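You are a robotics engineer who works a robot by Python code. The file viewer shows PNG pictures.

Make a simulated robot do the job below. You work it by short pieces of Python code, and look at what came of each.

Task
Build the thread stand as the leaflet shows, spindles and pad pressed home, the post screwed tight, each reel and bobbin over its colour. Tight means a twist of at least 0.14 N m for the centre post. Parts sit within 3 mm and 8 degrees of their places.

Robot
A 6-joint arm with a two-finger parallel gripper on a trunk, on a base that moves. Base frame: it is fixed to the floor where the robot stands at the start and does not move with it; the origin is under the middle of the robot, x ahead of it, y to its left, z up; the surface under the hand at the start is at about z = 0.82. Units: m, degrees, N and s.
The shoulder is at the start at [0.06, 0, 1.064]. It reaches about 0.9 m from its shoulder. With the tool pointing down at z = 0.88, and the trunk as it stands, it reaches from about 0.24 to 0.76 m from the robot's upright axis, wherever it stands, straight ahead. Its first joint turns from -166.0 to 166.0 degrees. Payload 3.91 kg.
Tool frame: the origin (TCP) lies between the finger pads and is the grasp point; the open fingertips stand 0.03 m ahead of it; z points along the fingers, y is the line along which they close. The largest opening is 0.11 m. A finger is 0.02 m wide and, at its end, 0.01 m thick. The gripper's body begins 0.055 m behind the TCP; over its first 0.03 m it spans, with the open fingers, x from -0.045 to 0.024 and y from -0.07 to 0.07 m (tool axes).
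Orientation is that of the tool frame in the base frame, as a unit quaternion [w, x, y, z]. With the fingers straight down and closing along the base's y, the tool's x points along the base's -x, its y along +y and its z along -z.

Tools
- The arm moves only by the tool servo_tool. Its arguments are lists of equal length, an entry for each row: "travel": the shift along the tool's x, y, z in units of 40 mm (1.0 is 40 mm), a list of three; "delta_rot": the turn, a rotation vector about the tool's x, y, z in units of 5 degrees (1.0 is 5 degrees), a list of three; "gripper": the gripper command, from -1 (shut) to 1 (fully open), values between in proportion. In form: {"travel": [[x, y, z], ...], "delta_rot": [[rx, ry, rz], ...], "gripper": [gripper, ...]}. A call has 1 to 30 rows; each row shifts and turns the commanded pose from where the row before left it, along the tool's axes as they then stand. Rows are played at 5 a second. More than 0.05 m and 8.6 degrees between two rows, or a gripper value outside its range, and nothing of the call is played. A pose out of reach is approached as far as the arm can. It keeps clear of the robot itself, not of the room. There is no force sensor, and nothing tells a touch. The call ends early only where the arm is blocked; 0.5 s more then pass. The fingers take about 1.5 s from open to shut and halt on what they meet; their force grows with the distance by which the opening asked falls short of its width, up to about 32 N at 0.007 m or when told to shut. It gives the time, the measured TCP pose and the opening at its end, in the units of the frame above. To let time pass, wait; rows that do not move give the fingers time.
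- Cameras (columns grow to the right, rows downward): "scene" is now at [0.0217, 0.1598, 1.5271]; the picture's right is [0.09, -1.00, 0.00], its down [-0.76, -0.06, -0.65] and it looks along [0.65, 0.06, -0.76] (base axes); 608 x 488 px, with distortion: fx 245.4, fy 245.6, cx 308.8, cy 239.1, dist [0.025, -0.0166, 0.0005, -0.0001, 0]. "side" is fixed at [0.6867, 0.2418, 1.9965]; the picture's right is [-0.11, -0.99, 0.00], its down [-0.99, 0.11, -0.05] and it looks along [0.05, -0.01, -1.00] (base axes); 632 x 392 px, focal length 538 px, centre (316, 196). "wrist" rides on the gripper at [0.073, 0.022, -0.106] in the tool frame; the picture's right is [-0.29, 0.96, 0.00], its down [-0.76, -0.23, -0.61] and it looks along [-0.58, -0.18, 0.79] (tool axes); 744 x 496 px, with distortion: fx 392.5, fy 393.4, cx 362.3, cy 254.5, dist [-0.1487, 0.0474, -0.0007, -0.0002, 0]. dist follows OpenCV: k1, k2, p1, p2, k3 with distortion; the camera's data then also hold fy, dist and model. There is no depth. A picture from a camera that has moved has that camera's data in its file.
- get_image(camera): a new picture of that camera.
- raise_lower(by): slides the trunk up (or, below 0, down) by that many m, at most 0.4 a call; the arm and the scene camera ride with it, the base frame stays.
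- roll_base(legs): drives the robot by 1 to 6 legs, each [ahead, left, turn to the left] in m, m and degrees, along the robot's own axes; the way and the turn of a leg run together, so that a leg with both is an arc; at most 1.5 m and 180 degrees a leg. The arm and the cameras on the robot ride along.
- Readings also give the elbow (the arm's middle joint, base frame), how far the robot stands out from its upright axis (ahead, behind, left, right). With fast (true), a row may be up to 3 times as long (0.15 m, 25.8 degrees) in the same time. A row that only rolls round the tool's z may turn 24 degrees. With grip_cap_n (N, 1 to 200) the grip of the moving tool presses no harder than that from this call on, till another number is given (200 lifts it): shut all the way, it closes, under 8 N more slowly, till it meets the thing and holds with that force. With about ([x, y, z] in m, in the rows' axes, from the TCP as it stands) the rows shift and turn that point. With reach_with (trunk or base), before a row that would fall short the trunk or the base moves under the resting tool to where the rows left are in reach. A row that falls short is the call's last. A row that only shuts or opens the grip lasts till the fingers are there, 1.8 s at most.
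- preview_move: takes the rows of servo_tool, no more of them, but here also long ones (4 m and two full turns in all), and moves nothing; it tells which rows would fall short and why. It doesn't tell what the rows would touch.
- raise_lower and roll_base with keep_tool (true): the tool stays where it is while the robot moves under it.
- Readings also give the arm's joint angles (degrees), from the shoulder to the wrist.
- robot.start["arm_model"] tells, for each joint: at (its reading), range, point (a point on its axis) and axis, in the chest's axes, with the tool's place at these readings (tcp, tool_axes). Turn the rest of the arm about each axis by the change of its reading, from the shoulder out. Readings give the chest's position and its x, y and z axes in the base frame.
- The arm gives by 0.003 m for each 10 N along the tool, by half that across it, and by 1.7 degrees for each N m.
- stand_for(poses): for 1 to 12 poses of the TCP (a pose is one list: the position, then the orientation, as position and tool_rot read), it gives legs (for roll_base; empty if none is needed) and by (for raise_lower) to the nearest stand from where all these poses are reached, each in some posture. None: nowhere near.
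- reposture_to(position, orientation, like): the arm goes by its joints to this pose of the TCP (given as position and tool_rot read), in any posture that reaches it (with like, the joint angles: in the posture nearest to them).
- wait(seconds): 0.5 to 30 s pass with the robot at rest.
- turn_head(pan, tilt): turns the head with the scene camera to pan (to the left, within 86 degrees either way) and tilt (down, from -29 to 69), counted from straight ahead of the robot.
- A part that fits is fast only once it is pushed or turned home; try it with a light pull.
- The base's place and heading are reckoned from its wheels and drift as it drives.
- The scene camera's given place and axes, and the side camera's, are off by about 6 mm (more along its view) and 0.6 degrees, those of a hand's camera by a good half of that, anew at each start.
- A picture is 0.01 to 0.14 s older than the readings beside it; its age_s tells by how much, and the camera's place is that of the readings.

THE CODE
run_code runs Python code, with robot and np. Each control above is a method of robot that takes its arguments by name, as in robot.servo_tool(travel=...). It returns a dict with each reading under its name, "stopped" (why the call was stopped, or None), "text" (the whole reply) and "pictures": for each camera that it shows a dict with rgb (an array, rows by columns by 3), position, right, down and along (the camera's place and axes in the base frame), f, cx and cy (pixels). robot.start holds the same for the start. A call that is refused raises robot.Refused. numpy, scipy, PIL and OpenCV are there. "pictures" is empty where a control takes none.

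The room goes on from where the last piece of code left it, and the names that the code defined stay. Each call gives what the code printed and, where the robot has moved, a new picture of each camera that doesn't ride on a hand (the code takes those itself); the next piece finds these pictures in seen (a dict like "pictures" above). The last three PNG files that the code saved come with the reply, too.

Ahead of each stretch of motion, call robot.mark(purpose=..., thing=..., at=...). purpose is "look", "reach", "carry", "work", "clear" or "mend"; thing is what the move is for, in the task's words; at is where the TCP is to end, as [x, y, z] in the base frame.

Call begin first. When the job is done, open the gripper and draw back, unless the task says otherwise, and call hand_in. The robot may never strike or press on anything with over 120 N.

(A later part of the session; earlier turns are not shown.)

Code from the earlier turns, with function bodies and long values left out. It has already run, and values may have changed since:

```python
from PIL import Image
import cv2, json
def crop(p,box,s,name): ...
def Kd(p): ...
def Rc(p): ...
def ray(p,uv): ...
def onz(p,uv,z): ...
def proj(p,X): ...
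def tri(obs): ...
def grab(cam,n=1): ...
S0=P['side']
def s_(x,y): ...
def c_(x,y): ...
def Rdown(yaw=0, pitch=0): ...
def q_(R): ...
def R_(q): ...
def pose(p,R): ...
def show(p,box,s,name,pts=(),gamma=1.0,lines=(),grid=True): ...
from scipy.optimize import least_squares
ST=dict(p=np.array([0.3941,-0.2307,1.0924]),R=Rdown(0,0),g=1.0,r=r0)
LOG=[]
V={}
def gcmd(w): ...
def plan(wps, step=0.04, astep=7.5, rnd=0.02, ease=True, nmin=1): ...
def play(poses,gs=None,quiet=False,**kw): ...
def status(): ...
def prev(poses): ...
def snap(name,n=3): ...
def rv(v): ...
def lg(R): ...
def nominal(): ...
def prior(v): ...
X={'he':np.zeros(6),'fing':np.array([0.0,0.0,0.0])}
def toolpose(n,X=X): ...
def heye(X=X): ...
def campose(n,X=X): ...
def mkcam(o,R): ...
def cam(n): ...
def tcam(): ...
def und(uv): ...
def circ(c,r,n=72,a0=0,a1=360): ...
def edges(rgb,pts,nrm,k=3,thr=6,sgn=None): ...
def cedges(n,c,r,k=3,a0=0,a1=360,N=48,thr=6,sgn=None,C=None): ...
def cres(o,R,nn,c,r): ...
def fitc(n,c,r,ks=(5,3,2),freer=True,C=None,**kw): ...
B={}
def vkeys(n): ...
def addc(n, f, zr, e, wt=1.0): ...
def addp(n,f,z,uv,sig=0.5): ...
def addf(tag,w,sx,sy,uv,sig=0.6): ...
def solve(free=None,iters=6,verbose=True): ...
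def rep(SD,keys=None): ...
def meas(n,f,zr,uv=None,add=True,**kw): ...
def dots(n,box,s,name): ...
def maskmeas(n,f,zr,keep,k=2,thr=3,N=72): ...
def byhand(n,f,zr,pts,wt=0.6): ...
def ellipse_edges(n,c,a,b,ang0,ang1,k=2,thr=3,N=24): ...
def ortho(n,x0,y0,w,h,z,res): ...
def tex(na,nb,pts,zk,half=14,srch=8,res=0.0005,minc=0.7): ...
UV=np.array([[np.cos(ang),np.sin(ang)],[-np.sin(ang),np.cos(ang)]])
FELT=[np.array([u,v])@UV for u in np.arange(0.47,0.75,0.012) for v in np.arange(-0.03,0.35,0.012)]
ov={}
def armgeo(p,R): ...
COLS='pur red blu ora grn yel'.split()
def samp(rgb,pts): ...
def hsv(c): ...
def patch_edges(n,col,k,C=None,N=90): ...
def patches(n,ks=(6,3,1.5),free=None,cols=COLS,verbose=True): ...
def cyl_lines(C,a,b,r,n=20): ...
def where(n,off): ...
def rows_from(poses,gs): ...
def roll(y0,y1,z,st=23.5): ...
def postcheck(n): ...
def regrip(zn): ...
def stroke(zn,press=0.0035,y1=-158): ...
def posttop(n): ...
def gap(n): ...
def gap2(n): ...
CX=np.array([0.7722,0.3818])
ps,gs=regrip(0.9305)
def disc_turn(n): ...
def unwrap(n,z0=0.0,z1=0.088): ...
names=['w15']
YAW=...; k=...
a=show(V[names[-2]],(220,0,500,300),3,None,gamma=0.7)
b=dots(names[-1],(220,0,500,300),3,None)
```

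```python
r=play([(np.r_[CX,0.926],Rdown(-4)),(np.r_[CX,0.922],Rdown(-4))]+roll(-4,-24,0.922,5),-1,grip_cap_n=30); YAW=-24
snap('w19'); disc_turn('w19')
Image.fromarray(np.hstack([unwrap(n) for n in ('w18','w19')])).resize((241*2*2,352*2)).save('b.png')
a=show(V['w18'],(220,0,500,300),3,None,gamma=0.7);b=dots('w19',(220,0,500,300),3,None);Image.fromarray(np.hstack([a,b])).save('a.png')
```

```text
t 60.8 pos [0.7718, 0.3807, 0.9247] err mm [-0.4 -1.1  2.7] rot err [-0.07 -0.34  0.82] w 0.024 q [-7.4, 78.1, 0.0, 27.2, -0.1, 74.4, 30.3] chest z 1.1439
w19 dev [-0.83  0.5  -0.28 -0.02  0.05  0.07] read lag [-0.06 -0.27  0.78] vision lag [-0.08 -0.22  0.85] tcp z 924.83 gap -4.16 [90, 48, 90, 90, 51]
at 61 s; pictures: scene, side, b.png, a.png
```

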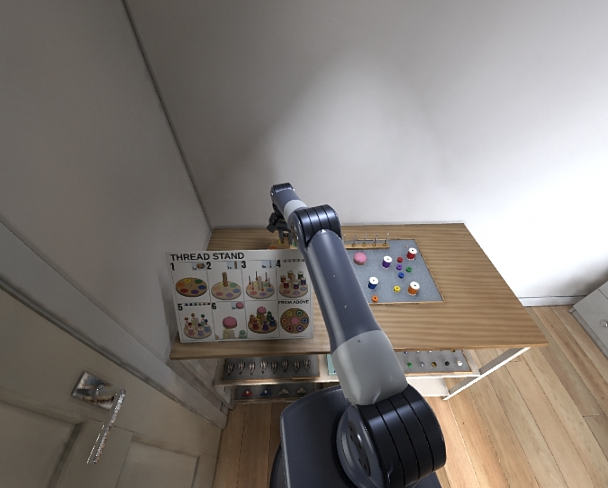

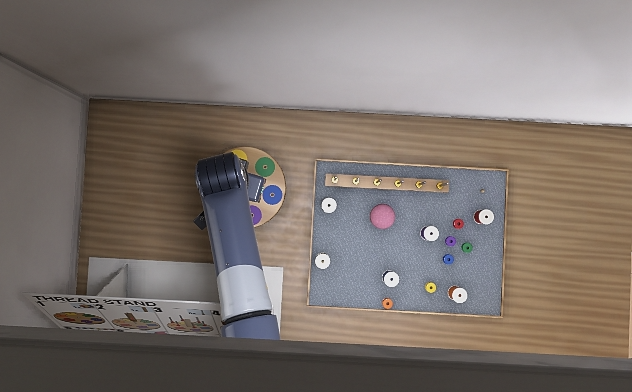

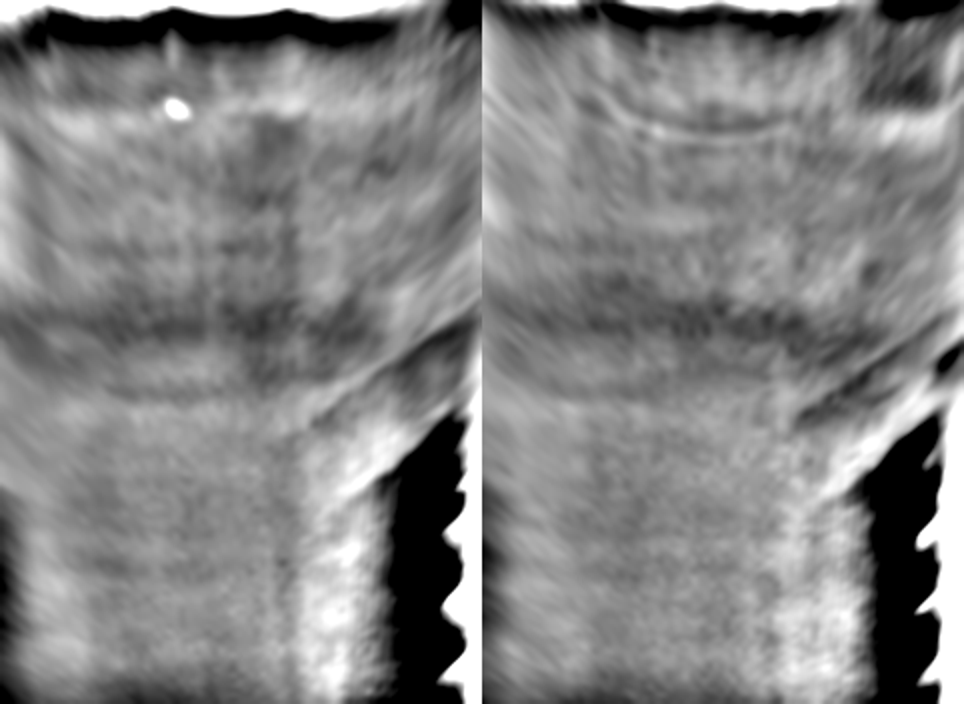

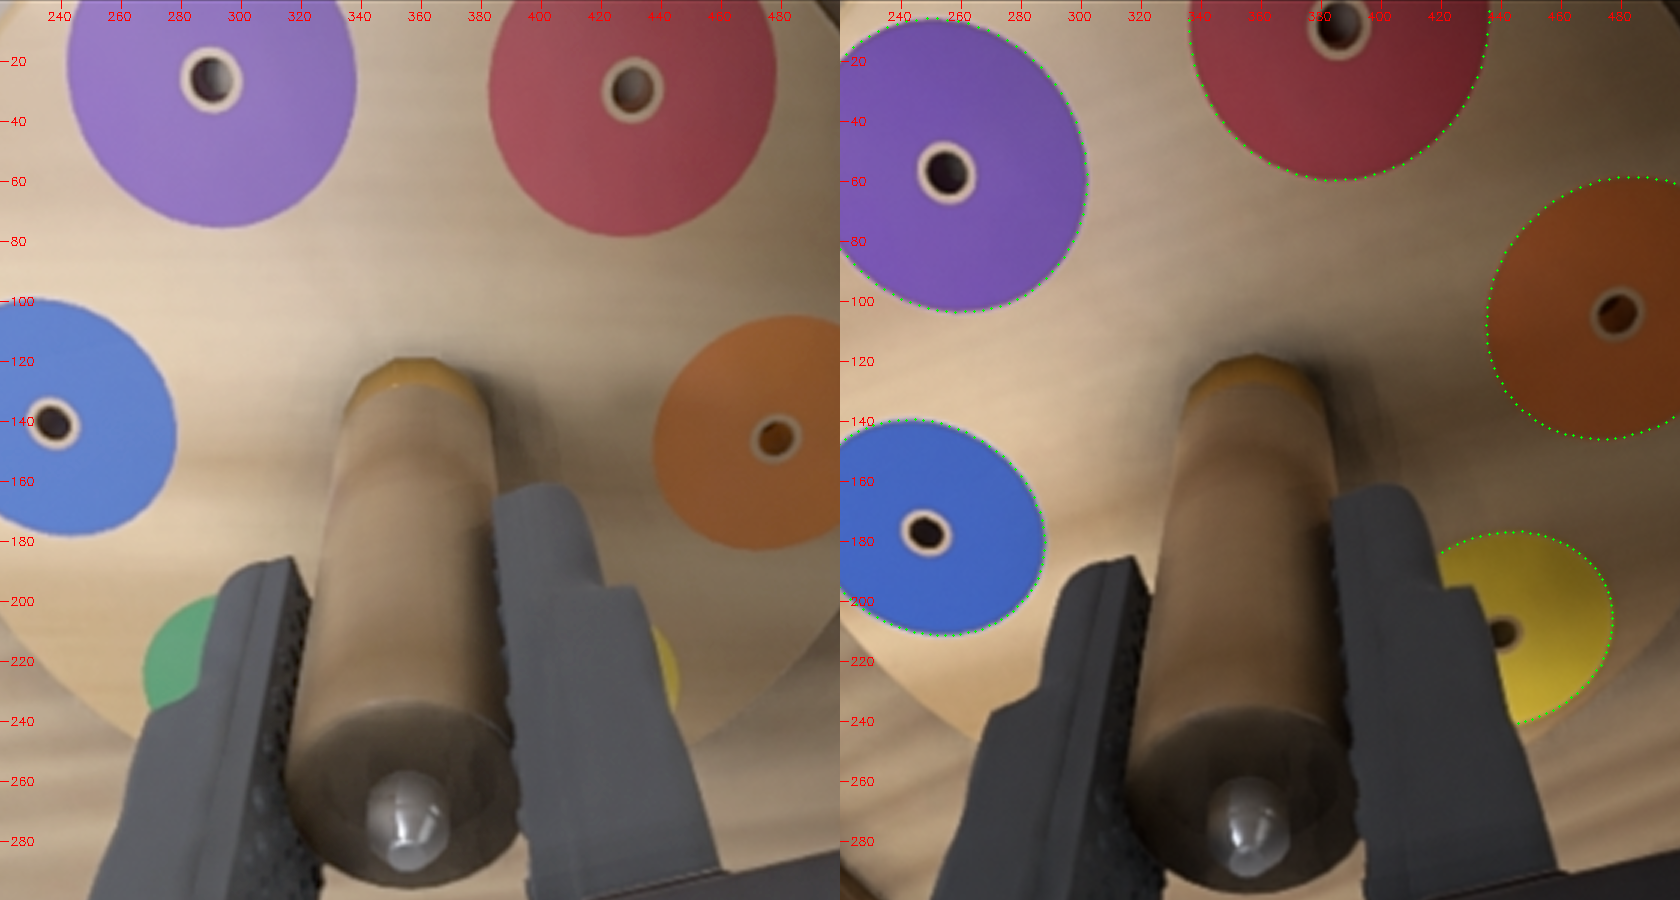

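```python
for n in ['w15','w16','w17','w18','w19']:
    vkeys(n)
    if n in('w17','w18','w19'): pass
def rod_edges(n,a,b,r,k=2,N=24,C=None,thr=2.5):
    C=C or cam(n); out=[]
    Ls=cyl_lines(C,a,b,r,N); mid=proj(C,np.linspace(a,b,N))
    for L in Ls:
        t=np.gradient(L,axis=0); nr=np.c_[t[:,1],-t[:,0]]; nr/=np.linalg.norm(nr,axis=1)[:,None]; nr*=np.sign(((L-mid)*nr).sum(1))[:,None]
        e,ok=edges(V[n]['rgb'],L,nr,k,thr); out.append(e[ok])
    return out
def lres(o,R,nn,a,d,r):
    v=nn@R.T; c=np.cross(v,d); cn=np.linalg.norm(c,axis=1); dist=(c@(a-o))/cn
    t=(np.cross(a-o,d)@c.T)/cn**2
    return (np.abs(dist)-r)*392.5/t
X['r_rod']=np.array([2.4])
def addrod(n,f,z0,z1,k=2):
    es=rod_edges(n,np.r_[X[f],z0]*1e-3,np.r_[X[f],z1]*1e-3,X['r_rod'][0]*1e-3,k)
    if min(len(e) for e in es)<8: return
    e=np.vstack(es); nn=und(e); w=np.sqrt(min(1,10/len(e)))/0.25; ov.setdefault(n,[]).append(e)
    B[f'{n}|{f}|rod']=(vkeys(n)+[f,'r_rod'],lambda X:w*lres(*campose(n,X),nn,np.r_[X[f],880]*1e-3,np.array([0,0,1.]),X['r_rod'][0]*1e-3))
ov={}
for n,fs in [('w1','6543'),('w2','654'),('w3','65'),('w4','6543'),('w5','65432')]:
    for f in fs: addrod(n,'s'+f,858,900)
SD=solve(); rep(SD,['he','fing','hex','zr_patch','z_floor','zr_col','z_tip','r_rod','zr_reel','zr_bob']+['s%d'%i for i in range(1,7)])
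print(np.diff([X['s%d'%i] for i in range(1,7)],axis=0)@UV.T)
C=cam('w3'); a=dots('w3',(530,60,744,190),6,None)
show(V['w3'],(530,60,744,190),6,'a.png',lines=[proj(C,circ(np.r_[X[f],z]*1e-3,r*1e-3)) for f in('s5','s6') for z,r in[(X['zr_col'][0],7.05),(X['zr_col'][0]-6,7.05),(X['z_tip'][0],2.3)]])
Image.fromarray(a).save('b.png')
X['zr_hole'][:]=[X['zr_patch'][0],2.8]
for n,c in [('w18','pur'),('w18','red'),('w14','grn'),('w16','pur')]:
    z=X['zr_patch'][0]*1e-3
    print(c,X['h_'+c],[ (np.round(f[0]*1e3,2),round(f[1]*1e3,2)) for f in [fitc(n,np.r_[X['h_'+c]*1e-3,z],r,ks=(1.5,1.5)) for r in(0.0029,0.0042)]])
```

```text
cost 1600.0 worst [(9.8, 'w4|s6|rod'), (9.6, 'w2|s6|rod'), (8.7, 'w1|s6|rod'), (8.5, 'w5|s2|zr_col'), (8.5, 'w1|s5|rod'), (8.2, 'w2|s5|rod')]
he [-1.28  1.66  1.67 -0.11 -0.17  0.14] +- [0.2  0.15 0.6  0.03 0.03 0.07]
fing [-0.3   0.86  0.02] +- [0.09 0.12 0.49]
hex [771.29 381.23  61.99   8.23] +- [0.14 0.15 0.12 0.08]
zr_patch [839.22  21.37] +- [0.61 0.04]
z_floor [825.63] +- [0.93]
zr_col [845.55   7.05] +- [0.9  0.02]
z_tip [906.54] +- [0.92]
r_rod [2.52] +- [0.01]
zr_reel [866.53  15.72] +- [0.92 0.04]
zr_bob [836.96  10.34] +- [1.02 0.03]
s1 [764.7  187.12] +- [0.38 0.36]
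s2 [756.99 142.85] +- [0.41 0.37]
s3 [749.29  98.15] +- [0.44 0.4 ]
s4 [741.5   53.82] +- [0.49 0.44]
s5 [733.87   9.42] +- [0.53 0.49]
s6 [726.23 -35.03] +- [0.59 0.55]
[[ -0.2962 -44.9374]
 [ -0.2241 -45.3531]
 [ -0.359  -45.0087]
 [ -0.2057 -45.0501]
 [ -0.1911 -45.1031]]
pur [709.933  372.3513] [(array([709.98, 372.41, 839.22]), np.float64(3.16)), (array([709.98, 372.38, 839.22]), np.float64(4.53))]
red [732.9225 429.9387] [(array([732.92, 429.94, 839.22]), np.float64(3.18)), (array([732.95, 429.93, 839.22]), np.float64(4.53))]
grn [809.6713 332.5404] [(array([809.7 , 332.59, 839.22]), np.float64(3.14)), (array([809.68, 332.55, 839.22]), np.float64(4.53))]
pur [709.933  372.3513] [(array([709.97, 372.32, 839.22]), np.float64(3.15)), (array([710.54, 371.79, 839.22]), np.float64(3.79))]
at 61 s; pictures: a.png, b.png
```

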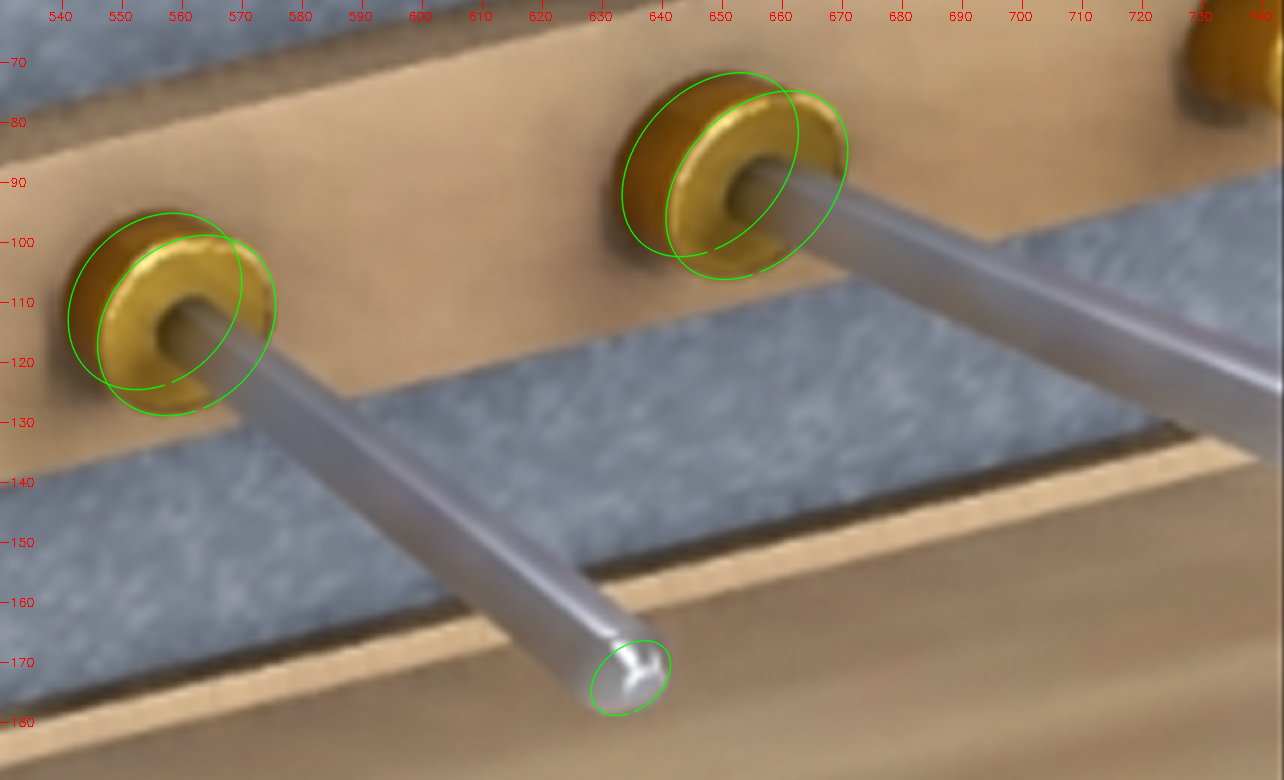

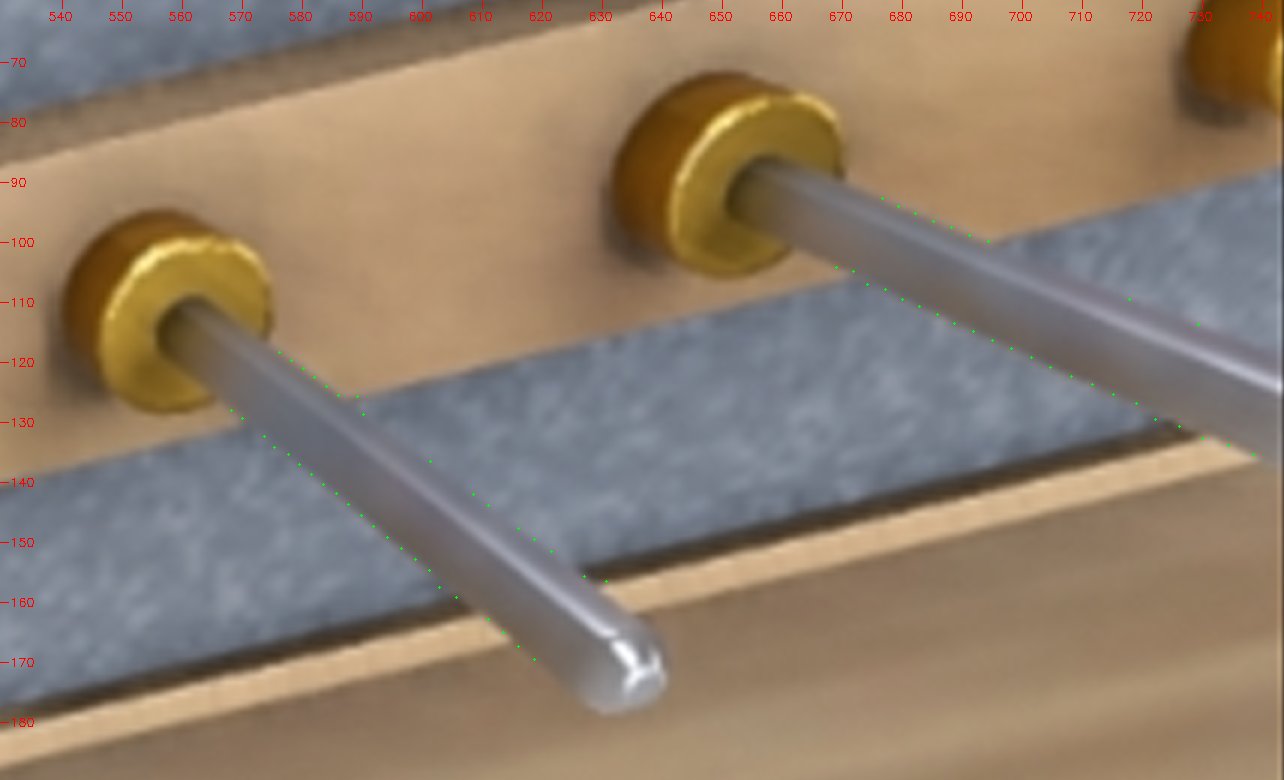

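```python
for k in [k for k in B if k.endswith('|rod')]: del B[k]
X['r_rod'][:]=2.5
SD=solve(); rep(SD,['he','fing','hex','zr_patch','z_floor','zr_col','z_tip']+['s%d'%i for i in range(1,7)])
def boxes(w):
    b=[((-0.045,0.024),(-0.07,0.07),(-0.085,-0.055)),((-0.05,0.045),(-0.07,0.07),(-0.14,-0.085)),((0.052,0.094),(0.001,0.043),(-0.127,-0.085)),((0.03,0.06),(0.0,0.03),(-0.15,-0.10))]
    for s in(1,-1):
        for t,z,xx in[(0.011,(0.012,0.03),0.01),(0.019,(-0.045,0.012),0.011),(0.022,(-0.055,-0.04),0.016)]:
            b.append(((-xx,xx),tuple(sorted((s*w/2,s*(w/2+t)))),z))
    return np.array(b)
def cylpts(c,r,z0,z1):
    pts=[circ([c[0],c[1],z],r,24) for z in np.linspace(z0,z1,max(2,int((z1-z0)/0.005)))]+[circ([c[0],c[1],z1],r/2,12),np.array([[c[0],c[1],z1]])]
    return np.vstack(pts)
OBS={}
hc=X['hex'][:2]*1e-3
OBS['post']=np.vstack([cylpts(hc,0.0125,0.839,0.939),cylpts(hc,0.004,0.939,0.950)])
for i in range(1,7): OBS['s%d'%i]=cylpts(X['s%d'%i]*1e-3,0.0025,0.845,0.908)
def clearance(p,R,w,skip=()):
    bx=boxes(w); best=(9,None,None)
    for k,o in OBS.items():
        if k in skip: continue
        q=(o-p)@R; d=np.linalg.norm(np.maximum(0,np.maximum(bx[None,:,:,0]-q[:,None,:],q[:,None,:]-bx[None,:,:,1])),axis=2).min(0)
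        if d.min()<best[0]: best=(round(float(d.min()),4),k,int(d.argmin()))
    return best
def gpose(xy,zg,yaw,pitch,zt=0.016):
    # the point of the tool axis zt ahead of the TCP lies at (xy,zg)
    R=Rdown(yaw,pitch); return np.r_[xy,zg]-zt*R[:,2],R
for c in COLS:
    print(c)
    for pitch in {'pur':(0,),'red':(0,5),'blu':(0,5),'ora':(10,14),'grn':(10,14),'yel':(17,20)}[c]:
        print('  ',pitch,[(yaw,clearance(*gpose(X['h_'+c]*1e-3,0.894,yaw,pitch),0.02)[0::2],*[float(x) if x is not None else None for x in armgeo(*gpose(X['h_'+c]*1e-3,0.889,yaw,pitch))]) for yaw in(-30,-10,10,30)])
print(np.array([np.r_[np.mean([l[2]['position'] for l in LOG[i:i+1]],0)-LOG[i][0]]*1e3 for i in range(len(LOG))]).round(1).T)
```

```text
cost 909.3 worst [(8.4, 'w5|s2|zr_col'), (7.1, 'w4|s3|zr_col'), (5.6, 'w5|s4|zr_col'), (5.4, 'w1|s5|zr_col'), (5.3, 'w1|s3|zr_col'), (5.1, 'w5|s5|zr_col')]
he [-1.42  1.6   1.65 -0.13 -0.12  0.14] +- [0.2  0.15 0.6  0.03 0.03 0.07]
fing [-0.31  0.85  0.02] +- [0.09 0.12 0.49]
hex [771.28 381.22  61.99   8.24] +- [0.14 0.15 0.12 0.08]
zr_patch [839.17  21.37] +- [0.61 0.04]
z_floor [826.03] +- [0.93]
zr_col [845.86   7.05] +- [0.91 0.02]
z_tip [906.77] +- [0.92]
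s1 [764.63 187.1 ] +- [0.38 0.36]
s2 [756.98 142.95] +- [0.41 0.37]
s3 [749.23  98.07] +- [0.44 0.4 ]
s4 [741.44  53.86] +- [0.49 0.44]
s5 [733.82   9.49] +- [0.53 0.49]
s6 [726.25 -34.9 ] +- [0.58 0.55]
pur
   0 [(-30, (0.015, 0), 0.606, 0.044), (-10, (0.018, 0), 0.606, 0.044), (10, (0.0198, 0), 0.606, 0.044), (30, (0.0173, 0), 0.606, 0.044)]
red
   0 [(-30, (0.0173, 0), 0.638, 0.037), (-10, (0.015, 0), 0.638, 0.037), (10, (0.015, 0), 0.638, 0.037), (30, (0.015, 0), 0.638, 0.037)]
   5 [(-30, (0.0239, 0), 0.624, 0.036), (-10, (0.019, 0), 0.62, 0.036), (10, (0.0174, 0), 0.619, 0.037), (30, (0.0156, 0), 0.62, 0.038)]
blu
   0 [(-30, (0.015, 0), 0.64, 0.047), (-10, (0.015, 0), 0.64, 0.047), (10, (0.015, 0), 0.64, 0.047), (30, (0.015, 0), 0.64, 0.047)]
   5 [(-30, (0.0141, 0), 0.624, 0.048), (-10, (0.016, 0), 0.621, 0.048), (10, (0.0177, 0), 0.621, 0.049), (30, (0.0196, 0), 0.623, 0.049)]
ora
   10 [(-30, (0.0167, 0), 0.672, 0.02), (-10, (0.013, 0), 0.664, 0.025), (10, (0.0098, 0), 0.661, 0.028), (30, (0.0131, 0), 0.663, 0.028)]
   14 [(-30, (0.0178, 0), 0.661, 0.023), (-10, (0.0126, 0), 0.651, 0.028), (10, (0.0078, 0), 0.647, 0.031), (30, (0.0083, 0), 0.649, 0.032)]
grn
   10 [(-30, (0.0201, 0), 0.67, 0.029), (-10, (0.0116, 0), 0.664, 0.033), (10, (0.0101, 0), 0.664, 0.034), (30, (0.0136, 0), 0.668, 0.032)]
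   14 [(-30, (0.0149, 0), 0.658, 0.034), (-10, (0.0073, 0), 0.65, 0.038), (10, (0.0086, 0), 0.649, 0.04), (30, (0.0135, 0), 0.655, 0.039)]
yel
   17 [(-30, (0.005, 0), 0.68, 0.012), (-10, (0.0122, 0), 0.669, 0.022), (10, (0.0151, 0), 0.665, 0.026), (30, (0.011, 0), 0.671, 0.023)]
   20 [(-30, (0.0025, 0), 0.672, 0.016), (-10, (0.0084, 0), 0.658, 0.025), (10, (0.0113, 0), 0.655, 0.029), (30, (0.0072, 0), 0.661, 0.028)]
[[-0.5  0.9  0.2 -0.2  0.3 -0.4 -0.2 -1.4 -1.3 -1.1 -0.2 -1.4 -1.5 -0.3  0.4 -1.9 -1.1 -1.1 -1.4 -1.2 -0.3 -0.4]
 [-0.1  0.2  0.2  0.2 -1.5  1.3  0.  -0.3 -0.3 -0.8  0.7  0.4  0.6 -0.3  0.7 -0.3 -0.9 -1.1 -1.2 -0.3 -0.6 -1.1]
 [ 0.7 -0.4  0.2  0.5 -0.6  0.3 -0.6 -1.8  1.8  1.4 -0.1  0.8 -2.4  1.6 -0.5  1.6  0.1  4.4  4.1  1.9 -0.5  2.7]]
at 61 s; pictures: none, as the robot has not moved
```

```python
OFF=np.array([-0.0006,-0.0003,-0.0007])
def checkpath(ps,ws,skip=()):
    if np.isscalar(ws): ws=[ws]*len(ps)
    pts=[(ST['p'],ST['R'])]+list(ps); out=[];arm=[]
    for i in range(len(ps)):
        for t in(0.5,1):
            p=pts[i][0]*(1-t)+pts[i+1][0]*t; R=pts[i+1][1]
            out.append(clearance(p,R,ws[i],skip)+(i,)); arm.append(armgeo(p,R))
    m=min(out,key=lambda a:a[0]); L=max(a[0] for a in arm); lf=min([a[1] if a[1] is not None else -1 for a in arm])
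    print('rows',len(ps),'clear',m,'maxL',L,'leaflet',lf); return m[0],L,lf
def wid(g): return (g+1)/2*0.11
robot.mark(purpose='clear',thing='centre post',at=[0.772,0.375,0.995])
p0=np.r_[CX,0.9255]
gp,gR=gpose(X['s1']*1e-3,0.894,-9.5,0); gp=gp-OFF
play([(p0,ST['R'])]*2,[-1,gcmd(0.04)],quiet=True)
ps=plan([(np.r_[CX,0.985],Rdown(-22)),(np.r_[0.769,0.32,1.0],Rdown(-15)),(gp+[0,0.01,0.06],gR),(gp+[0,0,0.035],gR),(gp,gR)],step=0.035,rnd=0.015)
gs=list(np.interp(np.arange(len(ps)),[2,len(ps)-3],[gcmd(0.04),gcmd(0.022)]))
print(np.array([p for p,_ in ps]))
c=checkpath(ps,[wid(g) for g in gs]); assert c[0]>0.004
robot.mark(purpose='reach',thing='spindle',at=gp.tolist())
r=play(ps,gs)
p=snap('a1'); C=cam('a1')
show(p,(0,0,744,496),2,'a.png',lines=[proj(C,circ(np.r_[X[f],z]*1e-3,r*1e-3)) for f in('s1','s2','s3') for z,r in[(X['zr_col'][0],7.05),(X['z_tip'][0],2.3)]])
show(p,(290,130,430,290),7,'b.png')
```

```text
[[0.7722 0.3818 0.9428]
 [0.7721 0.3806 0.9764]
 [0.7708 0.3556 0.9913]
 [0.7692 0.3221 0.998 ]
 [0.768  0.2885 0.9925]
 [0.767  0.2549 0.9844]
 [0.766  0.2212 0.9764]
 [0.7653 0.1941 0.9609]
 [0.7652 0.1874 0.928 ]
 [0.7652 0.1874 0.9107]]
rows 10 clear (0.0054, 'post', 4, 2) maxL 0.668 leaflet 0.05
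t 64.2 pos [0.7638, 0.1871, 0.9115] err mm [-1.4 -0.3  0.8] rot err [0.12 0.1  0.21] w 0.0226 q [9.5, 78.9, 0.0, 28.1, 0.1, 73.1, -0.5] chest z 1.1449
at 64 s; pictures: scene, side, a.png, b.png
```

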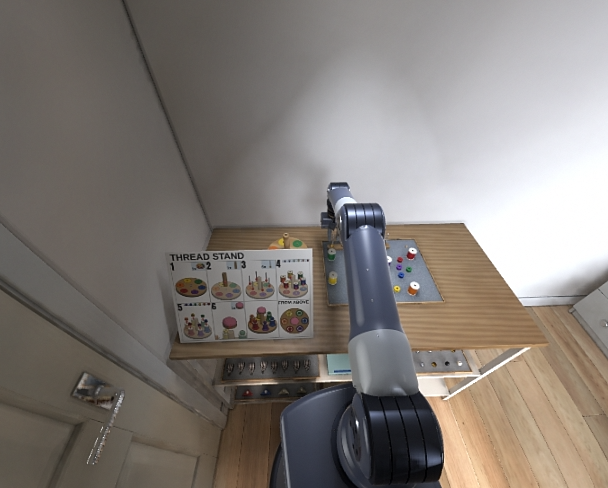

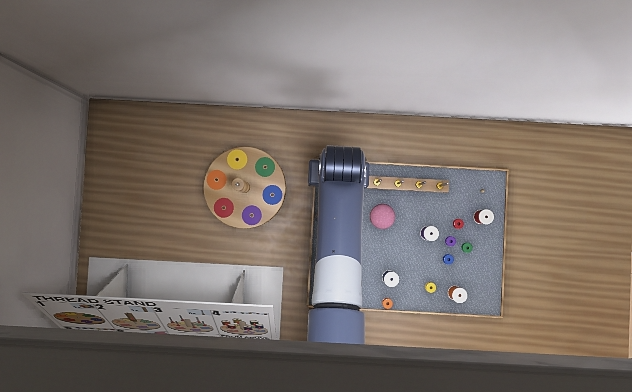

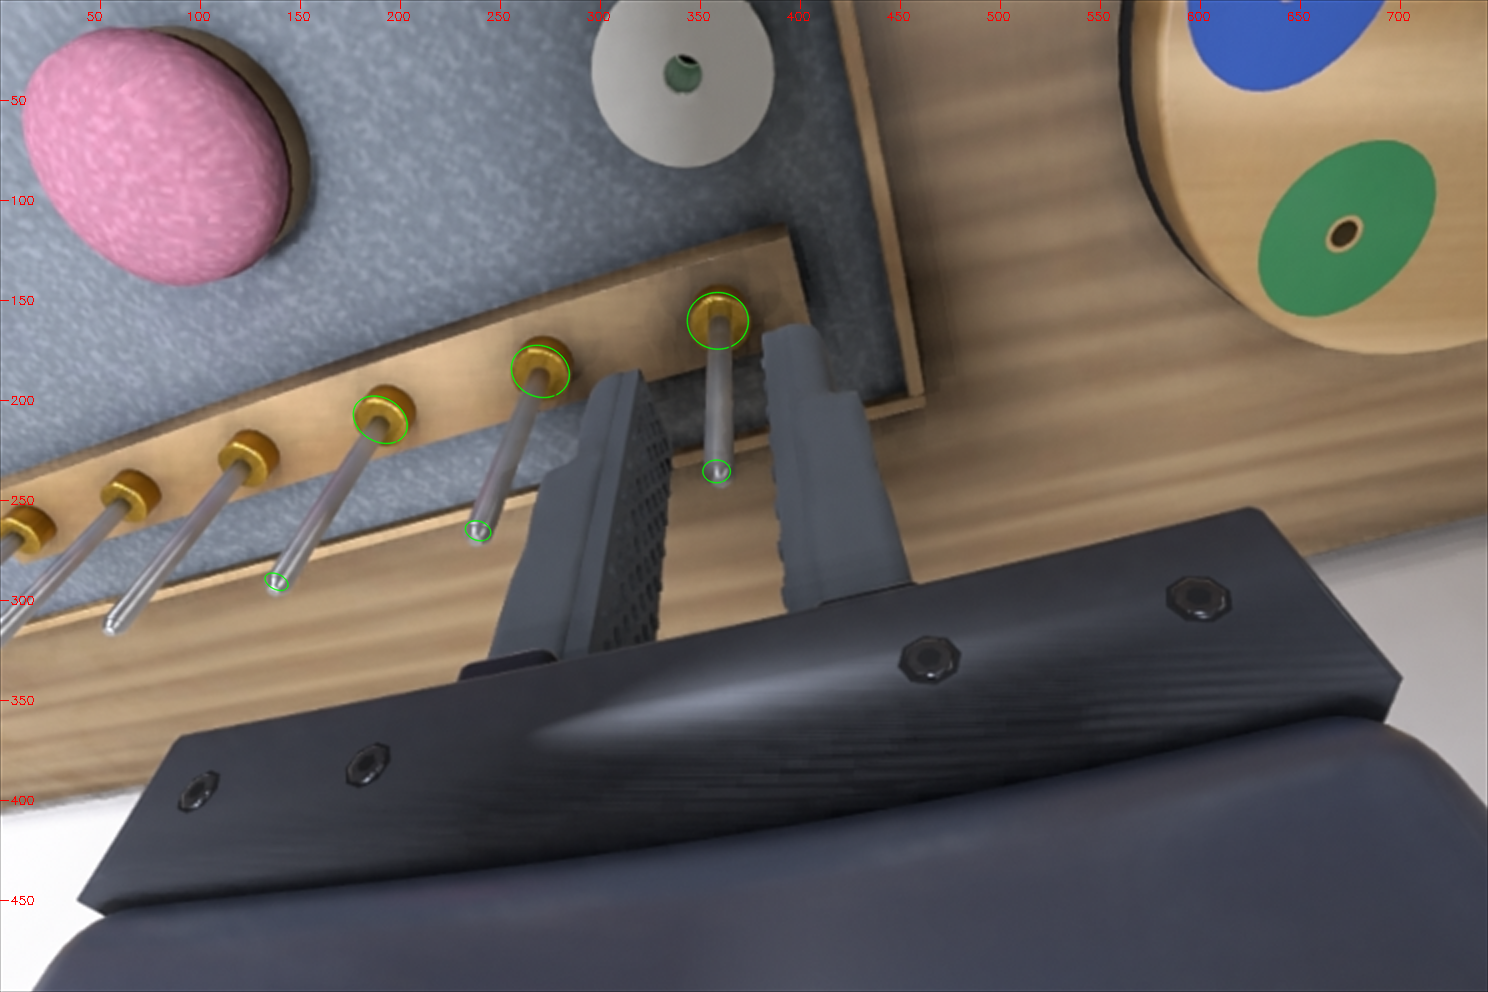

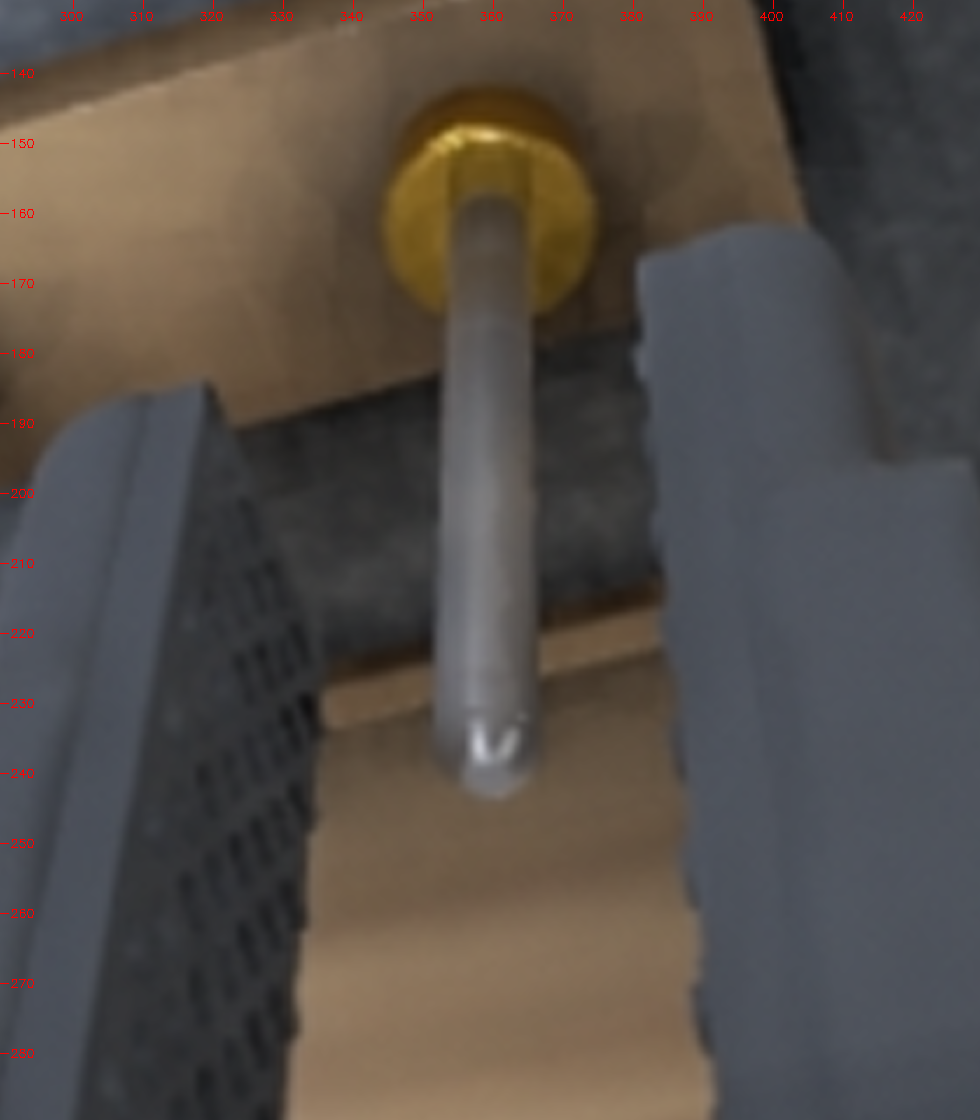

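```python
X['zr_colb']=np.array([838.9,7.05])
def collar_edges(n,c,zt,zb,r,C=None,k=2):
    C=C or cam(n); d=C['position'][:2]-c[:2]; a=np.degrees(np.arctan2(d[1],d[0]))
    eb=cedges(n,np.r_[c[:2],zb],r,k,a-70,a+70,20,4,C=C)
    et=np.vstack([cedges(n,np.r_[c[:2],zt],r,k,a+s*95,a+s*145,9,4,C=C) if s>0 else cedges(n,np.r_[c[:2],zt],r,k,a-145,a-95,9,4,C=C) for s in(1,-1)])
    return et,eb
def addcollar(n,f,k=2):
    et,eb=collar_edges(n,X[f]*1e-3,X['zr_col'][0]*1e-3,X['zr_colb'][0]*1e-3,X['zr_col'][1]*1e-3,k=k)
    B.pop(f'{n}|{f}|zr_col',None);B.pop(f'{n}|{f}|zr_colb',None)
    if len(et)>6 and len(eb)>6: addc(n,f,'zr_col',et,0.7); addc(n,f,'zr_colb',eb,0.7); ov.setdefault(n,[]).extend([et,eb])
B['colr']=(['zr_col','zr_colb'],lambda X:(X['zr_col'][1:]-X['zr_colb'][1:])/0.03)
n='a1'; patches(n); meas(n,'r_grn','zr_reel',ks=(3,2)); tex('w5',n,FELT,'z_floor'); tex('w1',n,FELT,'z_floor'); solve(['v:'+n])
for it in range(2):
    ov={}
    for m,fs in [('w1','6543'),('w2','654'),('w3','65'),('w4','6543'),('w5','654321'),('a1','12345')]:
        for f in fs: addcollar(m,'s'+f,1.5)
    SD=solve(iters=4)
rep(SD,['he','fing','hex','zr_patch','z_floor','zr_col','zr_colb','z_tip','zr_reel','v:a1']+['s%d'%i for i in range(1,7)])
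print(np.diff([X['s%d'%i] for i in range(1,7)],axis=0)@UV.T)
def intool(n,P): tp,tR=toolpose(n); return tR.T@(np.array(P)-tp)
print('collar bottom in tool',intool('a1',np.r_[X['s1'],X['zr_colb'][0]]*1e-3)*1e3,'tip',intool('a1',np.r_[X['s1'],908]*1e-3)*1e3, toolpose('a1')[0]-ST['p'])
dots('a1',(30,120,400,290),4,'a.png')
```

```text
a1 {'blu': 37, 'grn': 90} rms px {'blu': 0.1, 'grn': 0.11} dev [-0.47 -0.15 -0.59 -0.06  0.05  0.03]
a1 r_grn zr_reel [711.77 206.37 866.88] 15.7 36 0.09
w5 a1 tex 38
w1 a1 tex 22
cost 64.0 worst [(5.4, 'tex|w5|a1'), (5.1, 'tex|w1|a1'), (2.7, 'a1|r_grn|zr_reel'), (2.3, 'prior:a1'), (1.9, 'a1|h_grn|zr_patch'), (1.5, 'a1|h_blu|zr_patch')]
cost 888.8 worst [(6.3, 'w5|s2|zr_col'), (5.2, 'tex|w5|a1'), (5.1, 'w5|s3|zr_col'), (4.8, 'w7|h_red|zr_patch'), (4.7, 'w0|r_ora|zr_reel'), (4.6, 'tex|w1|a1')]
cost 940.4 worst [(6.2, 'w5|s2|zr_colb'), (6.2, 'w5|s2|zr_col'), (5.2, 'w5|s3|zr_col'), (5.2, 'tex|w5|a1'), (4.9, 'w3|s5|zr_colb'), (4.8, 'w7|h_red|zr_patch')]
he [-1.38  1.58  1.62 -0.12 -0.12  0.12] +- [0.17 0.14 0.58 0.03 0.03 0.07]
fing [-0.31  0.85  0.02] +- [0.09 0.11 0.49]
hex [771.3  381.24  62.     8.25] +- [0.14 0.15 0.1  0.07]
zr_patch [839.19  21.38] +- [0.6  0.03]
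z_floor [826.5] +- [0.7]
zr_col [846.55   6.82] +- [0.68 0.03]
zr_colb [838.56   6.92] +- [0.69 0.03]
z_tip [907.33] +- [0.74]
zr_reel [867.37  15.68] +- [0.7  0.03]
v:a1 [-0.3  -0.13 -0.71 -0.03  0.07  0.04] +- [0.26 0.28 0.19 0.04 0.05 0.04]
s1 [764.86 187.17] +- [0.29 0.26]
s2 [757.04 142.7 ] +- [0.32 0.3 ]
s3 [749.36  98.1 ] +- [0.36 0.34]
s4 [741.75  53.65] +- [0.41 0.39]
s5 [734.05   9.25] +- [0.46 0.44]
s6 [726.4  -35.08] +- [0.51 0.5 ]
[[ -0.3757 -45.153 ]
 [ -0.2106 -45.2562]
 [ -0.1727 -45.0929]
 [ -0.2707 -45.0618]
 [ -0.2246 -44.9816]]
collar bottom in tool [-0.7809  0.4379 71.699 ] tip [-0.6057  0.5999  2.256 ] [-0.0011 -0.0007 -0.0004]
at 64 s; pictures: a.png
```

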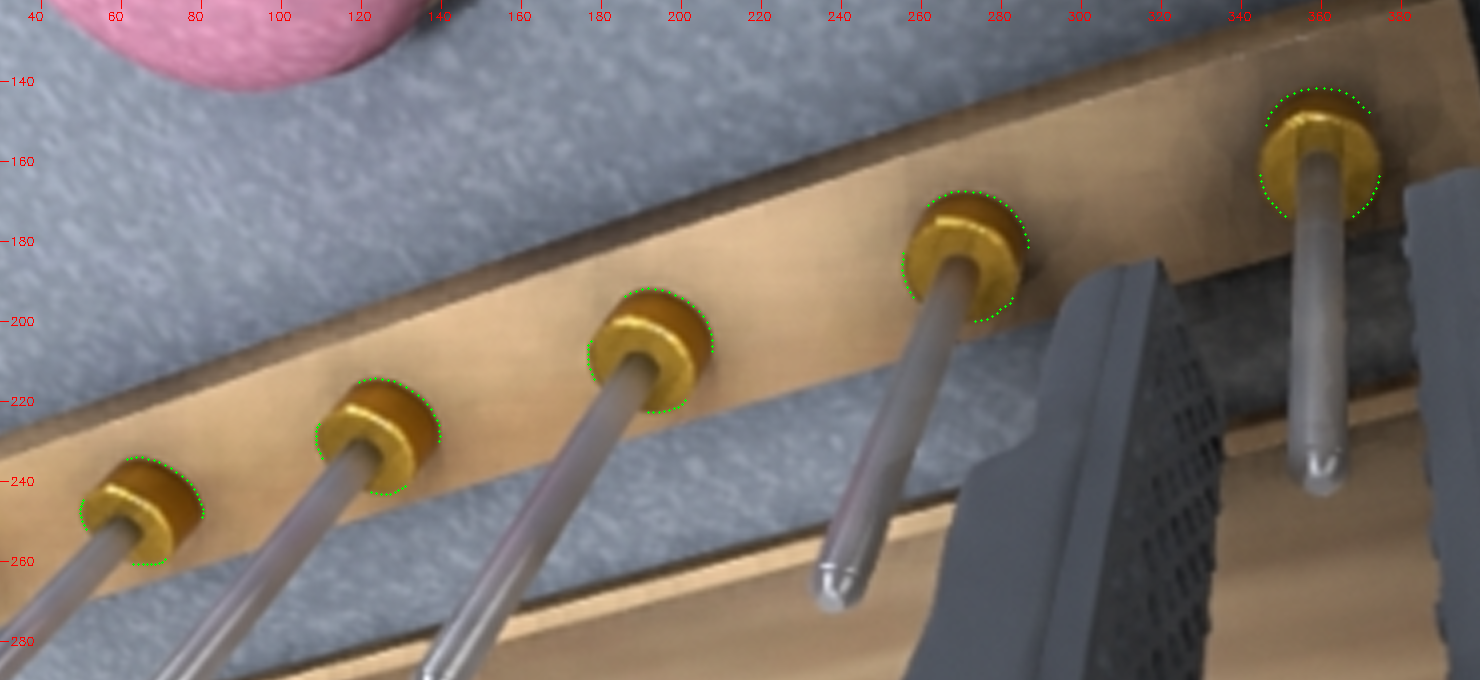

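```python
# rough places of the remaining parts from the side camera, tied to the wrist fit
SIDEPX=dict(r_red=(1186,347),r_ora=(1079,661),r_blu=(806,597),r_yel=(531,524),r_grn=(556,301),r_pur=(965,414),b_ora=(790,693),b_yel=(964,631),b_grn=(1110,471),b_pur=(1044,445),b_red=(1075,375),b_blu=(1035,518),pad=(771,346))
zz=lambda k:(X['zr_reel'][0] if k[0]=='r' else X['zr_bob'][0] if k[0]=='b' else 845)*1e-3
A_=np.array([onz(S0,s_(*SIDEPX[k]),zz(k))[:2] for k in SIDEPX]); kn=[i for i,k in enumerate(SIDEPX) if k in X]
M_=np.linalg.lstsq(np.c_[A_[kn],np.ones(len(kn))],np.array([X[list(SIDEPX)[i]] for i in kn]),rcond=None)[0]
for i,k in enumerate(SIDEPX):
    e=np.r_[A_[i],1]@M_; print(k,e.round(1),(e-X[k]).round(1) if k in X else '')
    X.setdefault(k,e)
for c in COLS:
    OBS['r_'+c]=cylpts(X['r_'+c]*1e-3,0.016,0.826,0.868); OBS['b_'+c]=cylpts(X['b_'+c]*1e-3,0.0105,0.826,0.838)
OBS['pad']=cylpts(X['pad']*1e-3,0.027,0.826,0.856)
def heldclear(ps,a,r,skip=()):
    # a: points on the held part's axis in the tool frame
    pts=[(ST['p'],ST['R'])]+list(ps); best=(9,)
    for i in range(len(ps)):
        for t in(0.33,0.66,1):
            q=pts[i][0]*(1-t)+pts[i+1][0]*t+np.array(a)@pts[i+1][1].T
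            for k,o in OBS.items():
                if k in skip: continue
                d=np.linalg.norm(o[:,None]-q[None],axis=2).min()-r
                if d<best[0]: best=(round(float(d),4),k,i)
    print('held clear',best); return best[0]
HOLD=intool('a1',np.r_[X['s1'],X['zr_colb'][0]]*1e-3); HOLD[1]=0; AX=toolpose('a1')[1].T@np.array([0,0,-1.])
del OBS['s1']
def place_pose(xy,z,yaw,pitch,hold): R=Rdown(yaw,pitch); return np.r_[xy,z]-R@hold-OFF,R
hp,hR=place_pose(X['h_red']*1e-3,0.8545,-15,0,HOLD)
g0=ST['p'].copy()
ps=plan([(g0+[0,0,0.03],ST['R']),(g0+[-0.008,0.04,0.05],ST['R']),(np.r_[0.718,0.375,0.962],hR),(hp+[0,0,0.022],hR),(hp,hR)],step=0.032,rnd=0.012)
c=checkpath(ps,0.005); h=heldclear(ps,[HOLD+AX*t for t in np.linspace(-0.04,0.012,8)],0.007); assert c[0]>0.006 and h>0.006
robot.mark(purpose='reach',thing='spindle',at=g0.tolist())
play([(ST['p'],ST['R'])],-1,grip_cap_n=200)
robot.mark(purpose='carry',thing='spindle',at=(hp-[0,0,0.015]).tolist())
r=play(ps)
p=snap('a2'); patches('a2')
def spindle_lines(C,cb,ax):
    # cb: collar's lower centre, ax: unit vector pointing down the spindle, both in C's frame
    e1=np.cross(ax,[0,1,0]); e1/=np.linalg.norm(e1); e2=np.cross(ax,e1); t=np.linspace(0,2*np.pi,40)
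    cc=lambda c,r:proj(C,c+r*(np.outer(np.cos(t),e1)+np.outer(np.sin(t),e2)))
    return [cc(cb,0.0069),cc(cb-0.008*ax,0.0068),cc(cb+0.010*ax,0.0025)]+cyl_lines(C,cb-0.008*ax,cb-0.068*ax,0.0025)
a=show(p,(310,110,410,260),7,None,lines=spindle_lines(tcam(),HOLD,AX));b=show(p,(310,110,410,260),7,None);Image.fromarray(np.hstack([a,b])).save('b.png')
dots('a2',(0,0,744,496),2,'a.png')
print('collar',where('a2',HOLD)*1e3,'hole',X['h_red'])
```

```text
r_red [ 649.5 -117.9] [-0.3 -0.5]
r_ora [495.  -41.3] [-0.1 -0.3]
r_blu [544.3  95.5] [-0.2 -0.6]
r_yel [598.5 233.3] 
r_grn [711.9 206.6] [0.1 0.2]
r_pur [628.5   1.4] [-0.2 -0.3]
b_ora [491.4 106.6] 
b_yel [513.   10.3] [0.2 0.6]
b_grn [587.9 -78.1] [0.1 0.3]
b_pur [605.7 -44.7] [0.3 0.4]
b_red [640.8 -66.1] [0.2 0.2]
b_blu [567.8 -35. ] 
pad [675.3  94.9] 
rows 11 clear (0.0212, 's2', 8, 0) maxL 0.665 leaflet 0.053
held clear (0.0266, 'r_grn', 2)
t 65.6 pos [0.7646, 0.1877, 0.9109] err mm [-0.6  0.3  0.2] rot err [0.12 0.1  0.21] w 0.0041 q [9.3, 79.0, 0.0, 27.8, 0.1, 73.2, -0.4] chest z 1.1449
t 68.8 pos [0.7314, 0.4306, 0.9272] err mm [-1.4  0.2  0.3] rot err [-0.13 -0.1   0.3 ] w 0.0041 q [-12.1, 71.5, 0.0, 40.9, 0.0, 67.4, 26.4] chest z 1.1442
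a2 {'pur': 90, 'red': 75, 'blu': 90, 'ora': 64, 'grn': 26} rms px {'pur': 0.11, 'red': 0.11, 'blu': 0.15, 'ora': 0.13, 'grn': 0.09} dev [ 0.21 -0.57 -0.64  0.03  0.02  0.05]
collar [732.5391 429.1898 853.8693] hole [732.9182 429.9443]
at 69 s; pictures: scene, side, b.png, a.png
```

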